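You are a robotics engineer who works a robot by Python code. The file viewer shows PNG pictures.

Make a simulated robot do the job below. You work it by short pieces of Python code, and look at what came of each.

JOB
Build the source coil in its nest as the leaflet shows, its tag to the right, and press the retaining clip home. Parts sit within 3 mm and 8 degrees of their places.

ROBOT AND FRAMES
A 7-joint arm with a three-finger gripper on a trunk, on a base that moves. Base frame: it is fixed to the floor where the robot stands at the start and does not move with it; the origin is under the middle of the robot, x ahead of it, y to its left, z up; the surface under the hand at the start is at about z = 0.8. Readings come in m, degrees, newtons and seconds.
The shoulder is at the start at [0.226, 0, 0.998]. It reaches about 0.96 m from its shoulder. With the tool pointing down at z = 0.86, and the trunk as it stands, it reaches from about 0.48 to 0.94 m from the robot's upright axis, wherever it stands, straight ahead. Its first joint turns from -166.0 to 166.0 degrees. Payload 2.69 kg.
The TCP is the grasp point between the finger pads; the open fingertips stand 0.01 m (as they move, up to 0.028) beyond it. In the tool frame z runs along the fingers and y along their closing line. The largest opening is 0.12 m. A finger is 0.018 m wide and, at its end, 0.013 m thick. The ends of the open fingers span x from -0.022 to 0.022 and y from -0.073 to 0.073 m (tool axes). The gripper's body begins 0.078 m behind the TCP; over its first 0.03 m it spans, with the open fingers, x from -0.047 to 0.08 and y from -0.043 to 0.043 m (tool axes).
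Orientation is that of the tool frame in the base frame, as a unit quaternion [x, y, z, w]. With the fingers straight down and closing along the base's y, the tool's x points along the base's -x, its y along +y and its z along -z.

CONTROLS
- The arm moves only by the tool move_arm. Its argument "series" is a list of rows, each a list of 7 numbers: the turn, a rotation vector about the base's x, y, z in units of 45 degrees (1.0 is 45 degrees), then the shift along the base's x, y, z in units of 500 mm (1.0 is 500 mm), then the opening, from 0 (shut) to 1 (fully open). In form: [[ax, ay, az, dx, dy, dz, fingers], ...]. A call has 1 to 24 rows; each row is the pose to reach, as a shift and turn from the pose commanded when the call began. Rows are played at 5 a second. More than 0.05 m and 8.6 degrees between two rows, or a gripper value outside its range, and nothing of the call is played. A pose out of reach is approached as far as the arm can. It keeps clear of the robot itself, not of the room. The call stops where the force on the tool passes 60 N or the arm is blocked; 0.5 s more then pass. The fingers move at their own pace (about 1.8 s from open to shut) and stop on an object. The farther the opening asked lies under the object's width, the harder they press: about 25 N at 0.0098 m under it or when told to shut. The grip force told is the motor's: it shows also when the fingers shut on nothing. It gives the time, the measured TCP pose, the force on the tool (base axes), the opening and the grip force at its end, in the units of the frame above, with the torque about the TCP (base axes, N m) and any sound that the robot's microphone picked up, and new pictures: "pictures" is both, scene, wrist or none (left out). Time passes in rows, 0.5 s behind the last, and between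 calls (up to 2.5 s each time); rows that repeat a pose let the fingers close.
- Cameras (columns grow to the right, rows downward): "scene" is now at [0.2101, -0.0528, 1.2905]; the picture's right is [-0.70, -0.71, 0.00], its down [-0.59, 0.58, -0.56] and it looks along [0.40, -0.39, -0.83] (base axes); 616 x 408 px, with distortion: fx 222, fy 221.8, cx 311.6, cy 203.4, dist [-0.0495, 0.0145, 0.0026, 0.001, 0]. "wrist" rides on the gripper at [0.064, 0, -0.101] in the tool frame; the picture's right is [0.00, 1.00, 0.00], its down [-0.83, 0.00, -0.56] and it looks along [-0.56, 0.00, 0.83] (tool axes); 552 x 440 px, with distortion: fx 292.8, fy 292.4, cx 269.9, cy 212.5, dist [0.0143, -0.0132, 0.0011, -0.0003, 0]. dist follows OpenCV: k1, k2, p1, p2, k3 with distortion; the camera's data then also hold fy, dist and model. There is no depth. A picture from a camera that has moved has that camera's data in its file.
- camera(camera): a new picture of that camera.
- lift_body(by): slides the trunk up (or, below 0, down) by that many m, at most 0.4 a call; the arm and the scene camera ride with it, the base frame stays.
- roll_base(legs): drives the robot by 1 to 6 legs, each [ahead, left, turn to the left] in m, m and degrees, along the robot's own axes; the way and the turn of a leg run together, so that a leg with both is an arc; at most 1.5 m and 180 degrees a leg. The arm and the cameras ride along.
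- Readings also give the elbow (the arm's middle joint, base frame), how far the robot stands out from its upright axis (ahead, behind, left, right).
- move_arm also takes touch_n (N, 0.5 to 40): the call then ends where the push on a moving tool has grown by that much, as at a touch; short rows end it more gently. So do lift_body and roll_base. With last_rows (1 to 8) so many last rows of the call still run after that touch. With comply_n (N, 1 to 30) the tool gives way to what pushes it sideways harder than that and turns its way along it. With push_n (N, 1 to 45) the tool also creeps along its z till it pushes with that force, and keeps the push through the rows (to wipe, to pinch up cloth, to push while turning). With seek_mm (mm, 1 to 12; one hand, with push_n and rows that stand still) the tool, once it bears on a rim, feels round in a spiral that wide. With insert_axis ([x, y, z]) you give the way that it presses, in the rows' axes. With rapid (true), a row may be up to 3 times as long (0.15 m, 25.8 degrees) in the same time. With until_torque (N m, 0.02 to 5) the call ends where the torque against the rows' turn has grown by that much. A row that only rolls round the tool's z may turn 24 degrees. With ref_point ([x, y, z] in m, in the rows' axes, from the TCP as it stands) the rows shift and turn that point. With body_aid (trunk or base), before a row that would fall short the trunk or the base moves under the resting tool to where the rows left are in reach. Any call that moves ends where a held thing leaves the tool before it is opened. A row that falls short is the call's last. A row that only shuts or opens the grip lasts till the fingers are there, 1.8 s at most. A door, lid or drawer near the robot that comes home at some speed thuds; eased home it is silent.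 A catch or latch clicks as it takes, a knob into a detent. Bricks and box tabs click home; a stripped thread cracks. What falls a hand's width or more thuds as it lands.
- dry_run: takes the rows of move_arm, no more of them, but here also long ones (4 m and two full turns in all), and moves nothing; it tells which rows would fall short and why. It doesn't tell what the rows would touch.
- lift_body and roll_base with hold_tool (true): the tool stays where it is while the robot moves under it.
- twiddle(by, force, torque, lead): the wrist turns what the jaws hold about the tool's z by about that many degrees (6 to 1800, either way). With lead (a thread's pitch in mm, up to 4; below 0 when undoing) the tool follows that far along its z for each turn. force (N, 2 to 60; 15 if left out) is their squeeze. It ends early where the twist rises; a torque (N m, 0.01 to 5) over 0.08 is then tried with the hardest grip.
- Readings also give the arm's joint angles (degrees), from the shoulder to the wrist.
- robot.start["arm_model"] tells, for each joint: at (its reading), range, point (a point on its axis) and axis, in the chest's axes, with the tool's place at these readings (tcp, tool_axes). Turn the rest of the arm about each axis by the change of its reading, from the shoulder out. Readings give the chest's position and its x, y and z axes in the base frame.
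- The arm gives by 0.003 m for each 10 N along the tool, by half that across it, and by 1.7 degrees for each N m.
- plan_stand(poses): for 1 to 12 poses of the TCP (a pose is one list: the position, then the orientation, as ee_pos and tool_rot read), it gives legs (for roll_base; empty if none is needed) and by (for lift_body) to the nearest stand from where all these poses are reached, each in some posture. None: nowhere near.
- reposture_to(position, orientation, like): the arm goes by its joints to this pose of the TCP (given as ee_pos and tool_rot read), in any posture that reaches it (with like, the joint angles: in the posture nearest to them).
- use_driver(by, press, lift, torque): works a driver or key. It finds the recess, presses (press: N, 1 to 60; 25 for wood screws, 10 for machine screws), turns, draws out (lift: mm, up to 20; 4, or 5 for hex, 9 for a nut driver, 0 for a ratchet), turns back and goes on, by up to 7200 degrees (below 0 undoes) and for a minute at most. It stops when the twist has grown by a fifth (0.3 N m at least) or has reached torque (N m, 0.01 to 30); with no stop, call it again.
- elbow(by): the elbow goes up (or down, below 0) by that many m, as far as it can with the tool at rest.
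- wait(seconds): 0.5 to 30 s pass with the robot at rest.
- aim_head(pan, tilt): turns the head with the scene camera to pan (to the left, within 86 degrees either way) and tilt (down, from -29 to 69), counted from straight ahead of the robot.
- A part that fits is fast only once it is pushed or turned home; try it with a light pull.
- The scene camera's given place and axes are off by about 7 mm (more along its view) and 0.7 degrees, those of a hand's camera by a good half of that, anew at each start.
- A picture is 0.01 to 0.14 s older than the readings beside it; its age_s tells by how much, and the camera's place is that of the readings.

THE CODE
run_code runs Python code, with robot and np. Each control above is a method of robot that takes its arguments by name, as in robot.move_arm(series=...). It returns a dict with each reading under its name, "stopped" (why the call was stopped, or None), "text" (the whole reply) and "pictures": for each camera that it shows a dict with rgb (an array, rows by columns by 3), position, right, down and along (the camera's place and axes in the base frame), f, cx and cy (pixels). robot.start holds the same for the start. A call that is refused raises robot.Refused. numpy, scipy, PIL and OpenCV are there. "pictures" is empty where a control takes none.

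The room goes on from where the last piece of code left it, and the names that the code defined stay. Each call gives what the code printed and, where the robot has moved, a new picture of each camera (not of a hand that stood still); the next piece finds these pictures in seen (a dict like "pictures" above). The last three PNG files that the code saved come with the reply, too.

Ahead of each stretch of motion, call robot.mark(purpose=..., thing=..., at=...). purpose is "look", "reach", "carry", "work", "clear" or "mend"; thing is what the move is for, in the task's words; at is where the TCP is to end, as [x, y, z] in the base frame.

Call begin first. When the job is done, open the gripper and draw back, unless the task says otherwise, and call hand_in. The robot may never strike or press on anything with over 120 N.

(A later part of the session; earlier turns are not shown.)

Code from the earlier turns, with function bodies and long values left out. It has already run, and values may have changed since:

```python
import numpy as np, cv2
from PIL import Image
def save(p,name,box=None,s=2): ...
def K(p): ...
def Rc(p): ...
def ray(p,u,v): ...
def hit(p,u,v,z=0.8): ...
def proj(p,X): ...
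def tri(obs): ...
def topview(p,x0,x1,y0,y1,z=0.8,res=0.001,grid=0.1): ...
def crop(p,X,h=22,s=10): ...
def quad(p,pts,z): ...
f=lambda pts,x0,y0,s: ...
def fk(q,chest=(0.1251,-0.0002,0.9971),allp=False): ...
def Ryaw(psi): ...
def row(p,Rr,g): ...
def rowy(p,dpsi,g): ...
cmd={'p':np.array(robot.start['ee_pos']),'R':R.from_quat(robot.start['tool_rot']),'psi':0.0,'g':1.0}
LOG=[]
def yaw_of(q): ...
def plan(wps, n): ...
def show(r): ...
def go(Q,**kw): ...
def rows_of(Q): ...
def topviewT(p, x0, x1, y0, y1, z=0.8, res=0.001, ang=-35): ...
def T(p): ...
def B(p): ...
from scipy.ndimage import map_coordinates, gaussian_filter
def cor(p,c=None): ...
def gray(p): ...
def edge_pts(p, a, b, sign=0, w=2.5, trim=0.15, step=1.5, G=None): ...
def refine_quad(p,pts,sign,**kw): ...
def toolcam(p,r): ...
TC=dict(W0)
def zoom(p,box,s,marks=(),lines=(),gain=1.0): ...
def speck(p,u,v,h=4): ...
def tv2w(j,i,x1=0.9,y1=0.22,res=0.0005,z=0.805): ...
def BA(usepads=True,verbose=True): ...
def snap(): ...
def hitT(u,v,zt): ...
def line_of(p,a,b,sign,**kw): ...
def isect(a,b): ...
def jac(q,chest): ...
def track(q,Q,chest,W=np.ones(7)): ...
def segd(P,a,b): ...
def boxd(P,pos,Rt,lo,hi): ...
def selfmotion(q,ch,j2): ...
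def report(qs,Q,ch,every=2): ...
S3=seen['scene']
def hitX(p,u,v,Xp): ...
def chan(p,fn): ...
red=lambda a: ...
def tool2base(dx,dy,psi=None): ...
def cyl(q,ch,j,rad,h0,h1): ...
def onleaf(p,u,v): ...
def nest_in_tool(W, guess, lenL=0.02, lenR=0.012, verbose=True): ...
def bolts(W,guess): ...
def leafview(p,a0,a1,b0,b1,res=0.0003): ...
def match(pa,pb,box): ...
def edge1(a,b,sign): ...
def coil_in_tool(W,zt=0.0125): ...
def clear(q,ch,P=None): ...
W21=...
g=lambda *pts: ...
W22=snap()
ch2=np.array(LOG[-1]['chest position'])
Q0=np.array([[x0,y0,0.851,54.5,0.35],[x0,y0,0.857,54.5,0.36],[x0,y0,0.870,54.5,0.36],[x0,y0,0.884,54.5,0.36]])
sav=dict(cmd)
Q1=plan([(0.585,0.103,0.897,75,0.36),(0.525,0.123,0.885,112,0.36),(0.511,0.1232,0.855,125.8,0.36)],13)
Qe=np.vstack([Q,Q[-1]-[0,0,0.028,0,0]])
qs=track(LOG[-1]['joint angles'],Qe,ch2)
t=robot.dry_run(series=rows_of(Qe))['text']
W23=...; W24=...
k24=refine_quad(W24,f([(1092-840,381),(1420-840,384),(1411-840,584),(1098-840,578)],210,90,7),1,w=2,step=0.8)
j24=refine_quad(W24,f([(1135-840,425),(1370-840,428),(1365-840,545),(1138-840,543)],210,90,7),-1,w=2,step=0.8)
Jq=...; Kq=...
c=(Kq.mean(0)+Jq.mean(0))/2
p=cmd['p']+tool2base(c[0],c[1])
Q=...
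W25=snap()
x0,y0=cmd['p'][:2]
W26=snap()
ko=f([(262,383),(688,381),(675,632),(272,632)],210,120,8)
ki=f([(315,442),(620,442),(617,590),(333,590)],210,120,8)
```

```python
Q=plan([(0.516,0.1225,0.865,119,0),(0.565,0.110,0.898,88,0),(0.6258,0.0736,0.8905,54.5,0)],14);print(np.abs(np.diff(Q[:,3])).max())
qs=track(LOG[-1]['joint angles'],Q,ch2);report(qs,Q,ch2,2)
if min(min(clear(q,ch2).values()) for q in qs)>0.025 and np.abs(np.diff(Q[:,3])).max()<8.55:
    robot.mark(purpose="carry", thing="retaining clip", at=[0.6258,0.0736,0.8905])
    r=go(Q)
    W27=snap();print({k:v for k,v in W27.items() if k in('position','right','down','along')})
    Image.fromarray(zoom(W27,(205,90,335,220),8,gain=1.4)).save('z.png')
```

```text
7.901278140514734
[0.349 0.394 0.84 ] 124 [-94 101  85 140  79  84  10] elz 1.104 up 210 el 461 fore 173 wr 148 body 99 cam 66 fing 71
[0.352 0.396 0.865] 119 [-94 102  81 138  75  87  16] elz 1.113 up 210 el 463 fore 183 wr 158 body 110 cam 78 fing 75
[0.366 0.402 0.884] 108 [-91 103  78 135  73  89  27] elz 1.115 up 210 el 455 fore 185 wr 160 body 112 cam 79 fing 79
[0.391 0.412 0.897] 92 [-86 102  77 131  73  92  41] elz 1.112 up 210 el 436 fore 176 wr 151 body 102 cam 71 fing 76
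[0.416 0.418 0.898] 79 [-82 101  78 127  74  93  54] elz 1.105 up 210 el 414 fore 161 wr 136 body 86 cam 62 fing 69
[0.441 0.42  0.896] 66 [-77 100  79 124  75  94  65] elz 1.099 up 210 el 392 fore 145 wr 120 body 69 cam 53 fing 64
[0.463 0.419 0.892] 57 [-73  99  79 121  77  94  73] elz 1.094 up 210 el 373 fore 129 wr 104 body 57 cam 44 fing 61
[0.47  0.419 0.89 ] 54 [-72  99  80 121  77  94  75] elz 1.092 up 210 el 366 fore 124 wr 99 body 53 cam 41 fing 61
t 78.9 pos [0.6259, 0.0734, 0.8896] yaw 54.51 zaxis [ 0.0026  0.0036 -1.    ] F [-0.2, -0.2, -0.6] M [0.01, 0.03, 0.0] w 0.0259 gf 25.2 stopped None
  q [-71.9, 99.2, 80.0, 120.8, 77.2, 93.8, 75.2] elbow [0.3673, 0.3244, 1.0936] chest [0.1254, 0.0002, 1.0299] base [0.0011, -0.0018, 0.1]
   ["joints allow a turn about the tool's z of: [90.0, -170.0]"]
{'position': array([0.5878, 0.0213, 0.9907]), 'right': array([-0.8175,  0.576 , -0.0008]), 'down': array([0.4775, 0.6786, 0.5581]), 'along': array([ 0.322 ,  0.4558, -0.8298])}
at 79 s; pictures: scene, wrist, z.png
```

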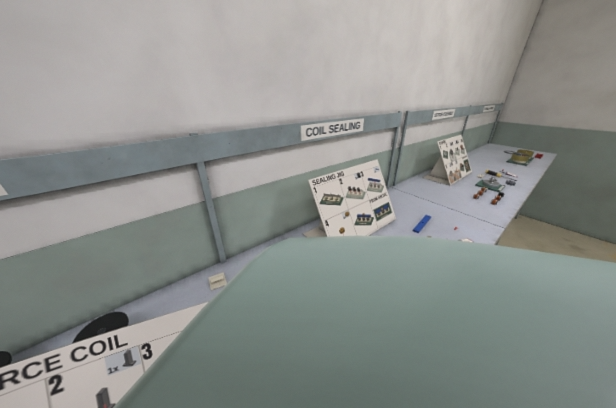

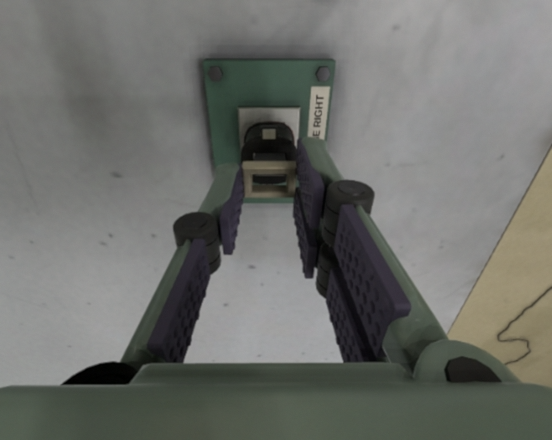

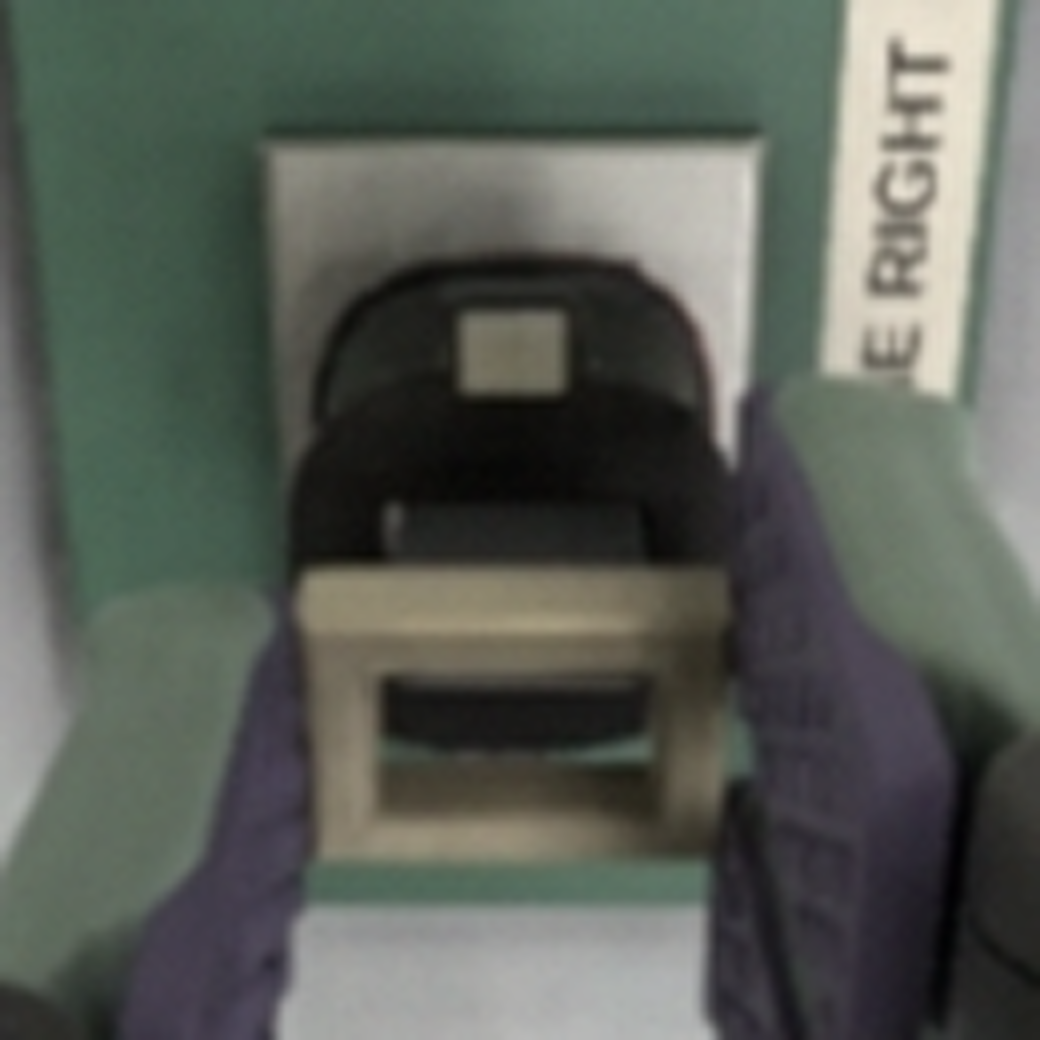

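```python
def nest55(W,A0,B0,lenpx=35):
    A0=np.array(A0);B0=np.array(B0)
    Lb=line_of(W,A0,B0,1,w=1.5,trim=0.05)
    Ll=line_of(W,A0,A0+[0.045*lenpx,lenpx],-1,w=2,trim=0.08)
    Lr=line_of(W,B0,B0+[-0.05*lenpx,lenpx],1,w=2,trim=0.08)
    A_,B_=isect(Lb,Ll),isect(Lb,Lr);zt=W['position'][2]-0.9118
    a,b=hitT(*A_,zt),hitT(*B_,zt);c=(a+b)/2-[0.02265,0,0]
    print('width',np.linalg.norm(a-b),'ang',-np.degrees(np.arctan2((b-a)[0],(b-a)[1])),'centre',c);return c
N23=nest55(W23,*f([(188,143),(638,144)],210,90,7))
N27=nest55(W27,*f([(265,142),(765,143)],205,90,8))
g=lambda *pts: f(pts,210,90,7)
for h in (0.036,0.037,0.038):
    z=N23[2]-h;print(h,'post near shoulder',hitT(*g((418,524))[0],z+0.0012)-N23,'far top',hitT(*g((418,640))[0],z)-N23,'L/R',hitT(*g((302,580))[0],z+0.001)[1]-N23[1],hitT(*g((534,580))[0],z+0.001)[1]-N23[1])
print('post at the flange',hitT(*g((415,471))[0],N23[2]-0.028)-N23)
g=lambda *pts: f(pts,205,90,8)
print('now: post at flange',[hitT(*q,N27[2]-0.028) for q in g((385,503),(645,503))],'far top',hitT(*g((520,686))[0],N27[2]-0.037))
for zt in (0.0255,0.0265):
    print('clip: bottom near',[hitT(*q,zt+0.007) for q in g((303,567),(727,566))],'top near',hitT(*g((515,636))[0],zt),'top far',[hitT(*q,zt) for q in g((312,860),(712,860))])
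    print('   hole near',[hitT(*q,zt) for q in g((380,676),(655,673))],'hole far bottom',hitT(*g((515,761))[0],zt+0.007))
```

```text
width 0.0375617039706888 ang 0.35610744750786366 centre [ 0.0002 -0.0003  0.0743]
width 0.03693197313170894 ang 0.1789394131979666 centre [ 0.0006 -0.      0.0789]
0.036 post near shoulder [ 0.0034  0.0005 -0.0348] far top [-0.0059  0.0005 -0.036 ] L/R -0.008390945327625141 0.00942028764239124
0.037 post near shoulder [ 0.0038  0.0005 -0.0358] far top [-0.0053  0.0005 -0.037 ] L/R -0.008329623387267676 0.009357270821808716
0.038 post near shoulder [ 0.0042  0.0005 -0.0368] far top [-0.0048  0.0005 -0.038 ] L/R -0.00826830144691021 0.00929425400122619
post at the flange [ 0.0048  0.0003 -0.028 ]
now: post at flange [array([ 0.0057, -0.009 ,  0.0509]), array([0.0057, 0.0091, 0.0509])] far top [-0.004   0.0004  0.0419]
clip: bottom near [array([ 0.0088, -0.0132,  0.0325]), array([0.0089, 0.0133, 0.0325])] top near [0.0074 0.0001 0.0255] top far [array([-0.0083, -0.0129,  0.0255]), array([-0.0083,  0.0127,  0.0255])]
   hole near [array([ 0.0047, -0.0081,  0.0255]), array([0.0049, 0.0086, 0.0255])] hole far bottom [-0.0048  0.0001  0.0325]
clip: bottom near [array([ 0.0084, -0.0133,  0.0335]), array([0.0085, 0.0134, 0.0335])] top near [0.0069 0.0001 0.0265] top far [array([-0.0089, -0.013 ,  0.0265]), array([-0.0089,  0.0128,  0.0265])]
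   hole near [array([ 0.0042, -0.0082,  0.0265]), array([0.0044, 0.0087, 0.0265])] hole far bottom [-0.0054  0.0001  0.0335]
at 79 s; pictures: none, as the robot has not moved
```

```python
p=cmd['p']+tool2base(0.0004,0.0003)
robot.mark(purpose="carry", thing="retaining clip", at=[p[0],p[1],0.8725])
Q=[[p[0],p[1],z,54.4,0] for z in (0.887,0.884,0.8815,0.8795,0.8775,0.8755,0.874,0.8725,0.871,0.8695)]
r=go(Q,touch_n=6)
W28=snap();print({k:v for k,v in W28.items() if k in('position','right','down','along')})
Image.fromarray(zoom(W28,(205,90,335,220),8,gain=1.4)).save('z.png')
```

```text
t 81.6 pos [0.6249, 0.0747, 0.8744] yaw 54.77 zaxis [ 0.0009  0.0027 -1.    ] F [1.3, 0.2, 1.7] M [-0.02, -0.05, 0.01] w 0.0259 gf 25.6 stopped stopped in row 10: the force on the tool changed by as much as was asked; the commanded pose now lies on the row's line, as far along as the tool got
  q [-72.0, 98.0, 81.9, 121.6, 79.2, 92.6, 74.9] elbow [0.3709, 0.3278, 1.0913] chest [0.1255, 0.0002, 1.0298] base [0.0011, -0.0018, 0.1]
   ["joints allow a turn about the tool's z of: [90.0, -200.0]", 'heard: snap', "stopped in row 10: the force on the tool changed by as much as was asked; the commanded pose now lies on the row's line, as far along as the tool got"]
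{'position': array([0.5877, 0.0207, 0.9735]), 'right': array([-0.819 ,  0.5737, -0.0015]), 'down': array([0.475 , 0.6794, 0.5594]), 'along': array([ 0.3219,  0.4574, -0.8289])}
at 82 s; pictures: scene, wrist, z.png
```

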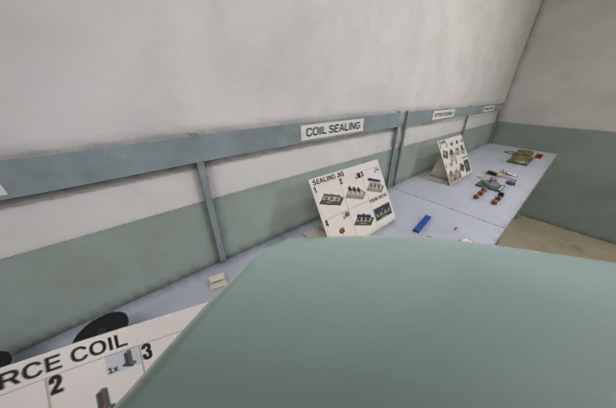

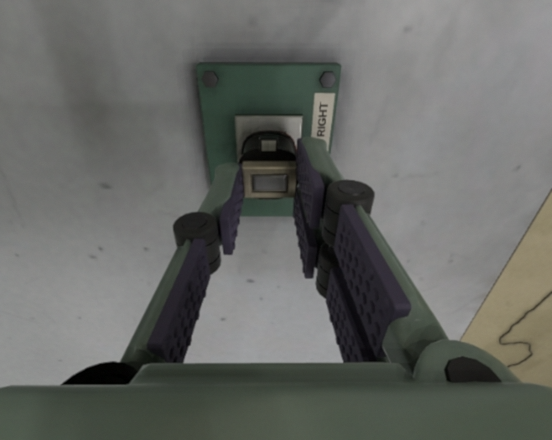

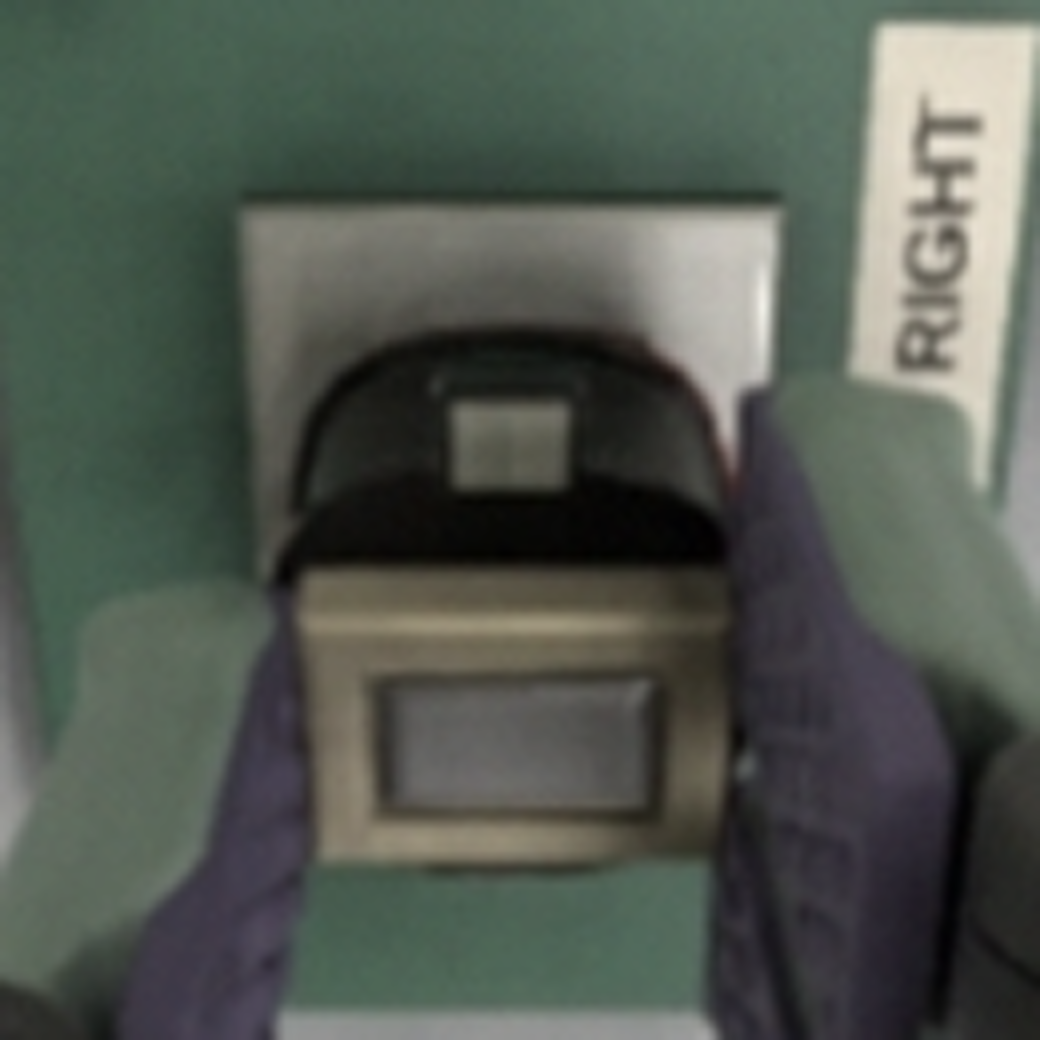

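```python
cmd['p'][2]=0.873
robot.mark(purpose="work", thing="retaining clip", at=[cmd['p'][0],cmd['p'][1],0.872])
r=go([list(cmd['p'])+[54.4,0]]*5,push_n=15)
W29=snap();print({k:v for k,v in W29.items() if k in('position','right','down','along')})
Image.fromarray(zoom(W29,(205,90,335,220),8,gain=1.4)).save('z.png')
print('clip shift px',match(W28,W29,(246,158,294,200)),'nest shift px',match(W28,W29,(200,66,340,128)))
```

```text
t 82.7 pos [0.6249, 0.0749, 0.8743] yaw 54.51 zaxis [ 0.0027 -0.0009 -1.    ] F [0.5, 0.0, 14.8] M [0.01, 0.01, 0.04] w 0.0259 gf 24.6 stopped None
  q [-72.0, 97.9, 82.0, 121.5, 79.3, 92.5, 75.2] elbow [0.368, 0.3278, 1.0873] chest [0.1247, -0.0003, 1.031] base [0.0011, -0.0018, 0.1]
   ['mean force: [-0.01, 0.52, 12.0]', "joints allow a turn about the tool's z of: [90.0, -220.0]"]
{'position': array([0.5881, 0.0213, 0.9746]), 'right': array([-0.816 ,  0.5781, -0.0047]), 'down': array([0.4776, 0.6786, 0.558 ]), 'along': array([ 0.3258,  0.453 , -0.8298])}
clip shift px (np.float64(0.0), np.float64(0.0), np.float32(0.9983581)) nest shift px (np.float64(0.0), np.float64(-0.25), np.float32(0.9986765))
at 83 s; pictures: scene, wrist, z.png
```

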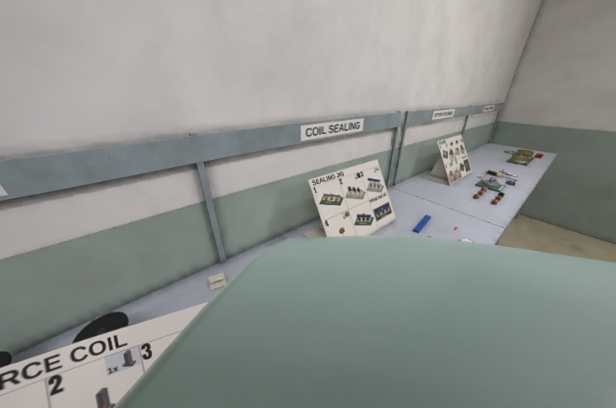

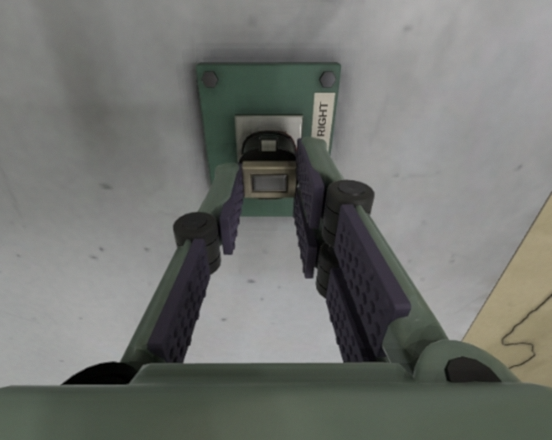

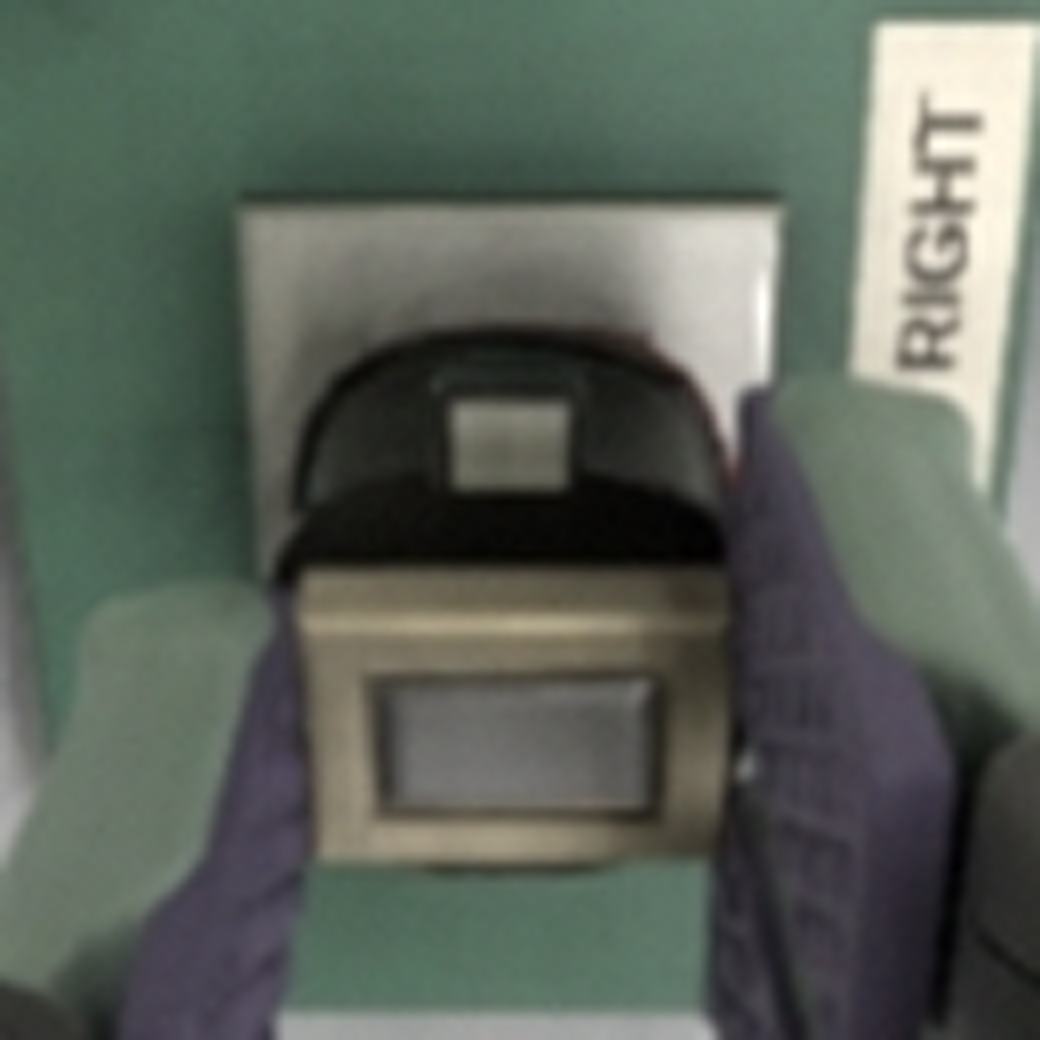

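```python
def ztb(W,gs,d=0.063):
    b=bolts(W,gs);z=0.05
    for k in range(6):
        A_,B_=hitT(*b[0][:2],z),hitT(*b[1][:2],z);z=(z+0.105)*d/np.linalg.norm(A_-B_)-0.105
    return z,(A_+B_)/2
for nm,W,gs in (('W21',W21,[(214,72),(319,74)]),('W22',W22,[(204,88),(337,88)]),('W27',W27,[(216,73),(323,74)]),('W28',W28,[(210,79),(328,79)]),('W29',W29,[(210,79),(327,79)])):
    z,m=ztb(W,gs);print(nm,z,m,W['position'][2]-z)
# heights by parallax against the tag, in W29 and W22
def eT(W,a,b,sign):
    G=gray(W);a=np.array(a,float);b=np.array(b,float);s=np.linspace(0,1,201);P_=a+s[:,None]*(b-a)
    pr=np.mean([map_coordinates(G,[P_[:,1],P_[:,0]+k],order=3) for k in (-3,-1.5,0,1.5,3)],0);return P_[(np.gradient(pr)*sign).argmax()]
print('W22 post: base',hitT(*eT(W22,(270,183),(270,191),1),0.0125),'shoulder',[hitT(*eT(W22,(270,194),(270,202),1),z) for z in (0.004,0.005,0.006)],'far',[hitT(*eT(W22,(270,212),(270,219),-1),z) for z in (0.003,0.004,0.005)])
print('W29 clip bottom near',hitT(*eT(W29,(269,157),(269,164),1),0.0335),'post far',[hitT(*eT(W29,(269,188),(269,192.5),-1),z) for z in (0.024,0.025,0.026)])
```

```text
W21 0.08816588932151036 [ 0.0411 -0.0015  0.0882] 0.9083341106784897
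W22 0.043589210266421055 [0.0409 0.0004 0.0436] 0.909110789733579
W27 0.083235242203772 [0.0413 0.     0.0832] 0.907464757796228
W28 0.06561120145078496 [ 0.041  -0.0001  0.0656] 0.9078887985492151
W29 0.06577419755955362 [ 0.0411 -0.0002  0.0658] 0.9088258024404464
W22 post: base [0.0049 0.0006 0.0125] shoulder [array([0.0039, 0.0005, 0.004 ]), array([0.0033, 0.0005, 0.005 ]), array([0.0027, 0.0005, 0.006 ])] far [array([-0.0046,  0.0005,  0.003 ]), array([-0.0053,  0.0006,  0.004 ]), array([-0.006 ,  0.0006,  0.005 ])]
W29 clip bottom near [0.0083 0.0001 0.0335] post far [array([-0.0035,  0.0001,  0.024 ]), array([-0.0041,  0.0001,  0.025 ]), array([-0.0046,  0.0001,  0.026 ])]
at 83 s; pictures: none, as the robot has not moved
```

```python
x0,y0=cmd['p'][:2]
cmd['p'][2]=0.8735-0.0045
robot.mark(purpose="clear", thing="retaining clip", at=[x0,y0,0.965])
Q=[[x0,y0,0.8725,54.4,0.0],[x0,y0,0.8725,54.4,0.34]]+[[x0,y0,z,54.4,gg] for z,gg in ((0.878,0.4),(0.890,0.5),(0.908,0.62),(0.928,0.74),(0.946,0.86),(0.959,0.95),(0.965,1.0))]
r=go(Q)
W30=snap();print({k:v for k,v in W30.items() if k in('position','right','down','along')})
Image.fromarray(zoom(W30,(210,30,330,170),8,gain=1.4)).save('z.png')
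```

```text
t 85.1 pos [0.6248, 0.074, 0.9626] yaw 54.41 zaxis [ 0.0009 -0.0018 -1.    ] F [0.7, 0.7, -0.5] M [0.0, 0.0, 0.03] w 0.1199 gf 0.2 stopped None
  q [-71.5, 104.0, 72.0, 116.5, 69.2, 99.1, 76.7] elbow [0.3689, 0.3187, 1.1267] chest [0.127, -0.0001, 1.0318] base [0.0011, -0.0018, 0.1]
   ["joints allow a turn about the tool's z of: [100.0, -90.0]"]
{'position': array([0.5886, 0.0216, 1.0639]), 'right': array([-0.8163,  0.5777, -0.0015]), 'down': array([0.4796, 0.6791, 0.5556]), 'along': array([ 0.322 ,  0.4528, -0.8315])}
at 85 s; pictures: scene, wrist, z.png
```

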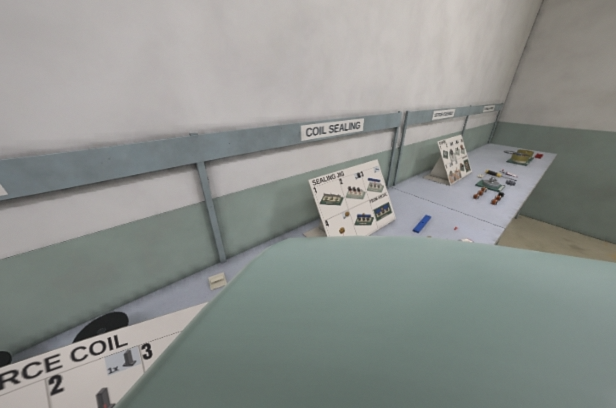

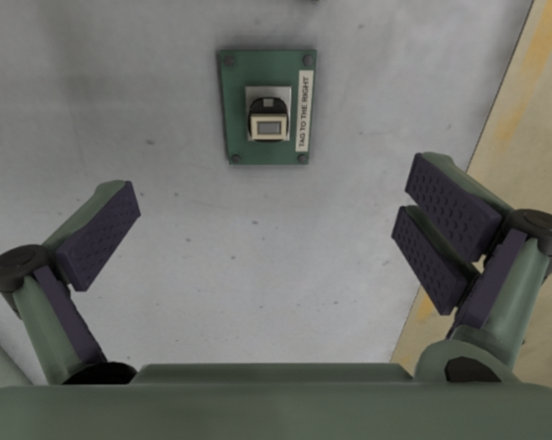

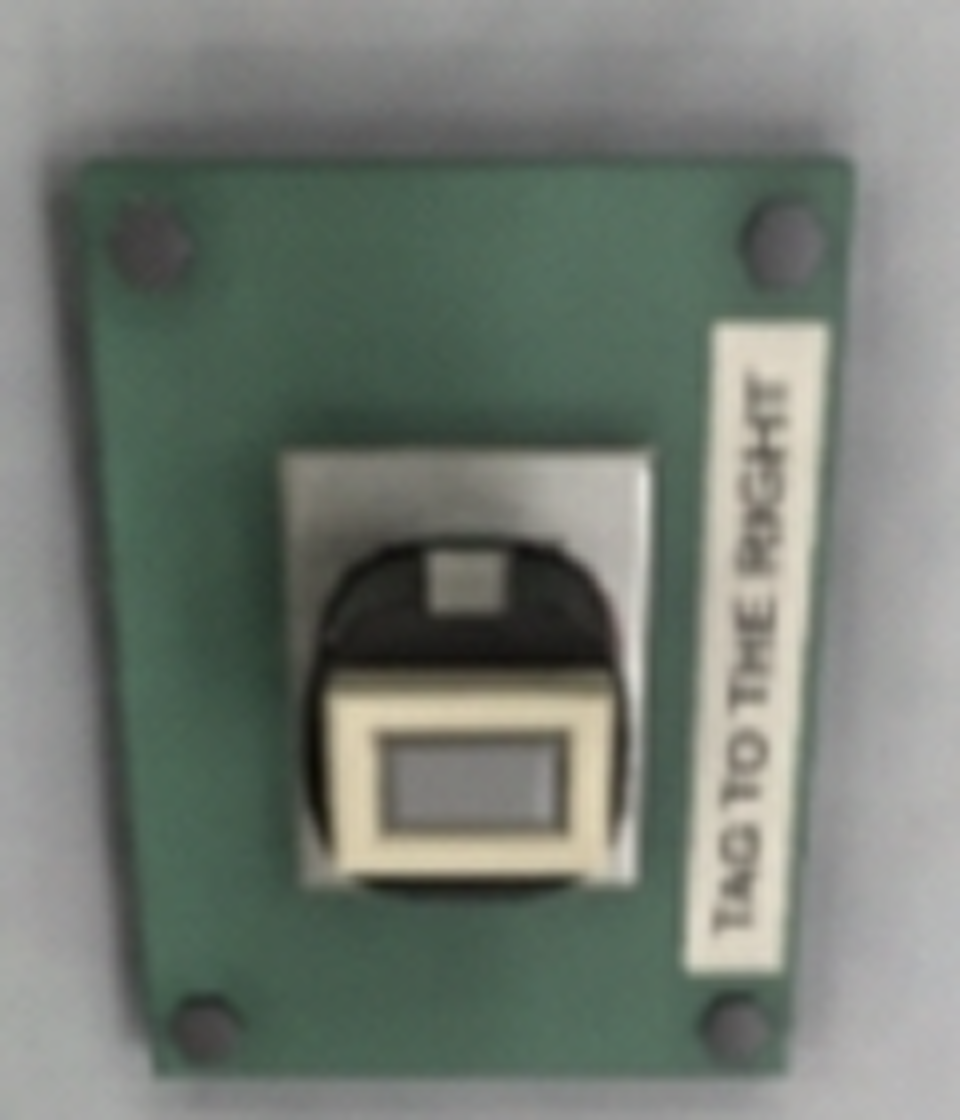

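```python
g=lambda *pts: f(pts,210,30,8)
c30=cor(W30)
k30=refine_quad(W30,g((322,686),(615,686),(607,878),(333,876)),1,w=1.5,step=0.8)
print('clip');Kq=quad(c30,k30,0.811+0.0355)
print('rim');Fq=quad(c30,g((280,450),(655,452),(636,886),(300,886)),0.811)
print('offset mm',(Kq.mean(0)-Fq.mean(0))[:2]*1e3)
tag=hit(c30,*g((467,582))[0],0.841)-Fq.mean(0);print('tag heading',np.degrees(np.arctan2(tag[1],tag[0])),'(right of the nest is -125)')
S30=robot.camera(camera='scene')['pictures']['scene']
print('leaflet shift px',match(S3,S30,(40,335,170,375)),S30['position']-S3['position'])
Image.fromarray(np.hstack([zoom(S3,(0,240,250,408),3),zoom(S30,(0,240,250,408),3)])).save('z.png')
```

```text
clip
 centre [0.6268 0.0742 0.8465]
  side 26.9 mm  ang 145.4
  side 17.3 mm  ang 52.8
  side 25.8 mm  ang -35.1
  side 17.0 mm  ang -123.5
rim
 centre [0.6268 0.0737 0.811 ]
  side 38.1 mm  ang 144.5
  side 45.5 mm  ang 54.4
  side 37.8 mm  ang -35.2
  side 45.7 mm  ang -125.1
offset mm [-0.0018  0.5132]
tag heading -125.59710024623305 (right of the nest is -125)
leaflet shift px (np.float64(0.0), np.float64(0.25), np.float32(0.99699944)) [-0.0002 -0.0001  0.0007]
at 85 s; pictures: z.png
```

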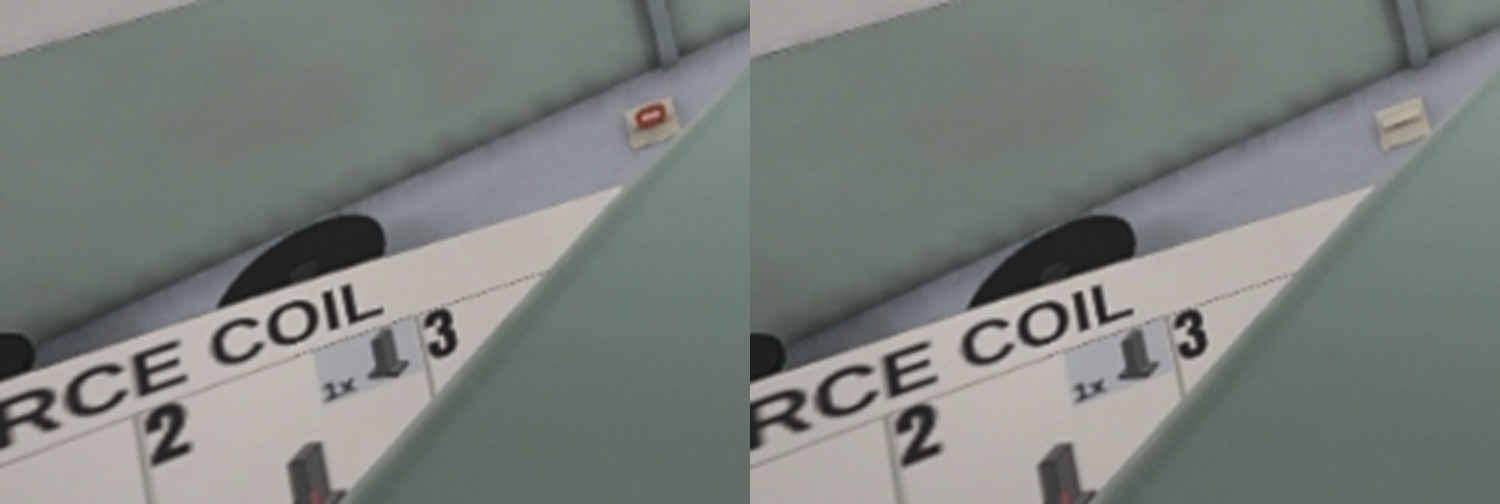

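Request:
hand_in()

```text
Handed in.
```

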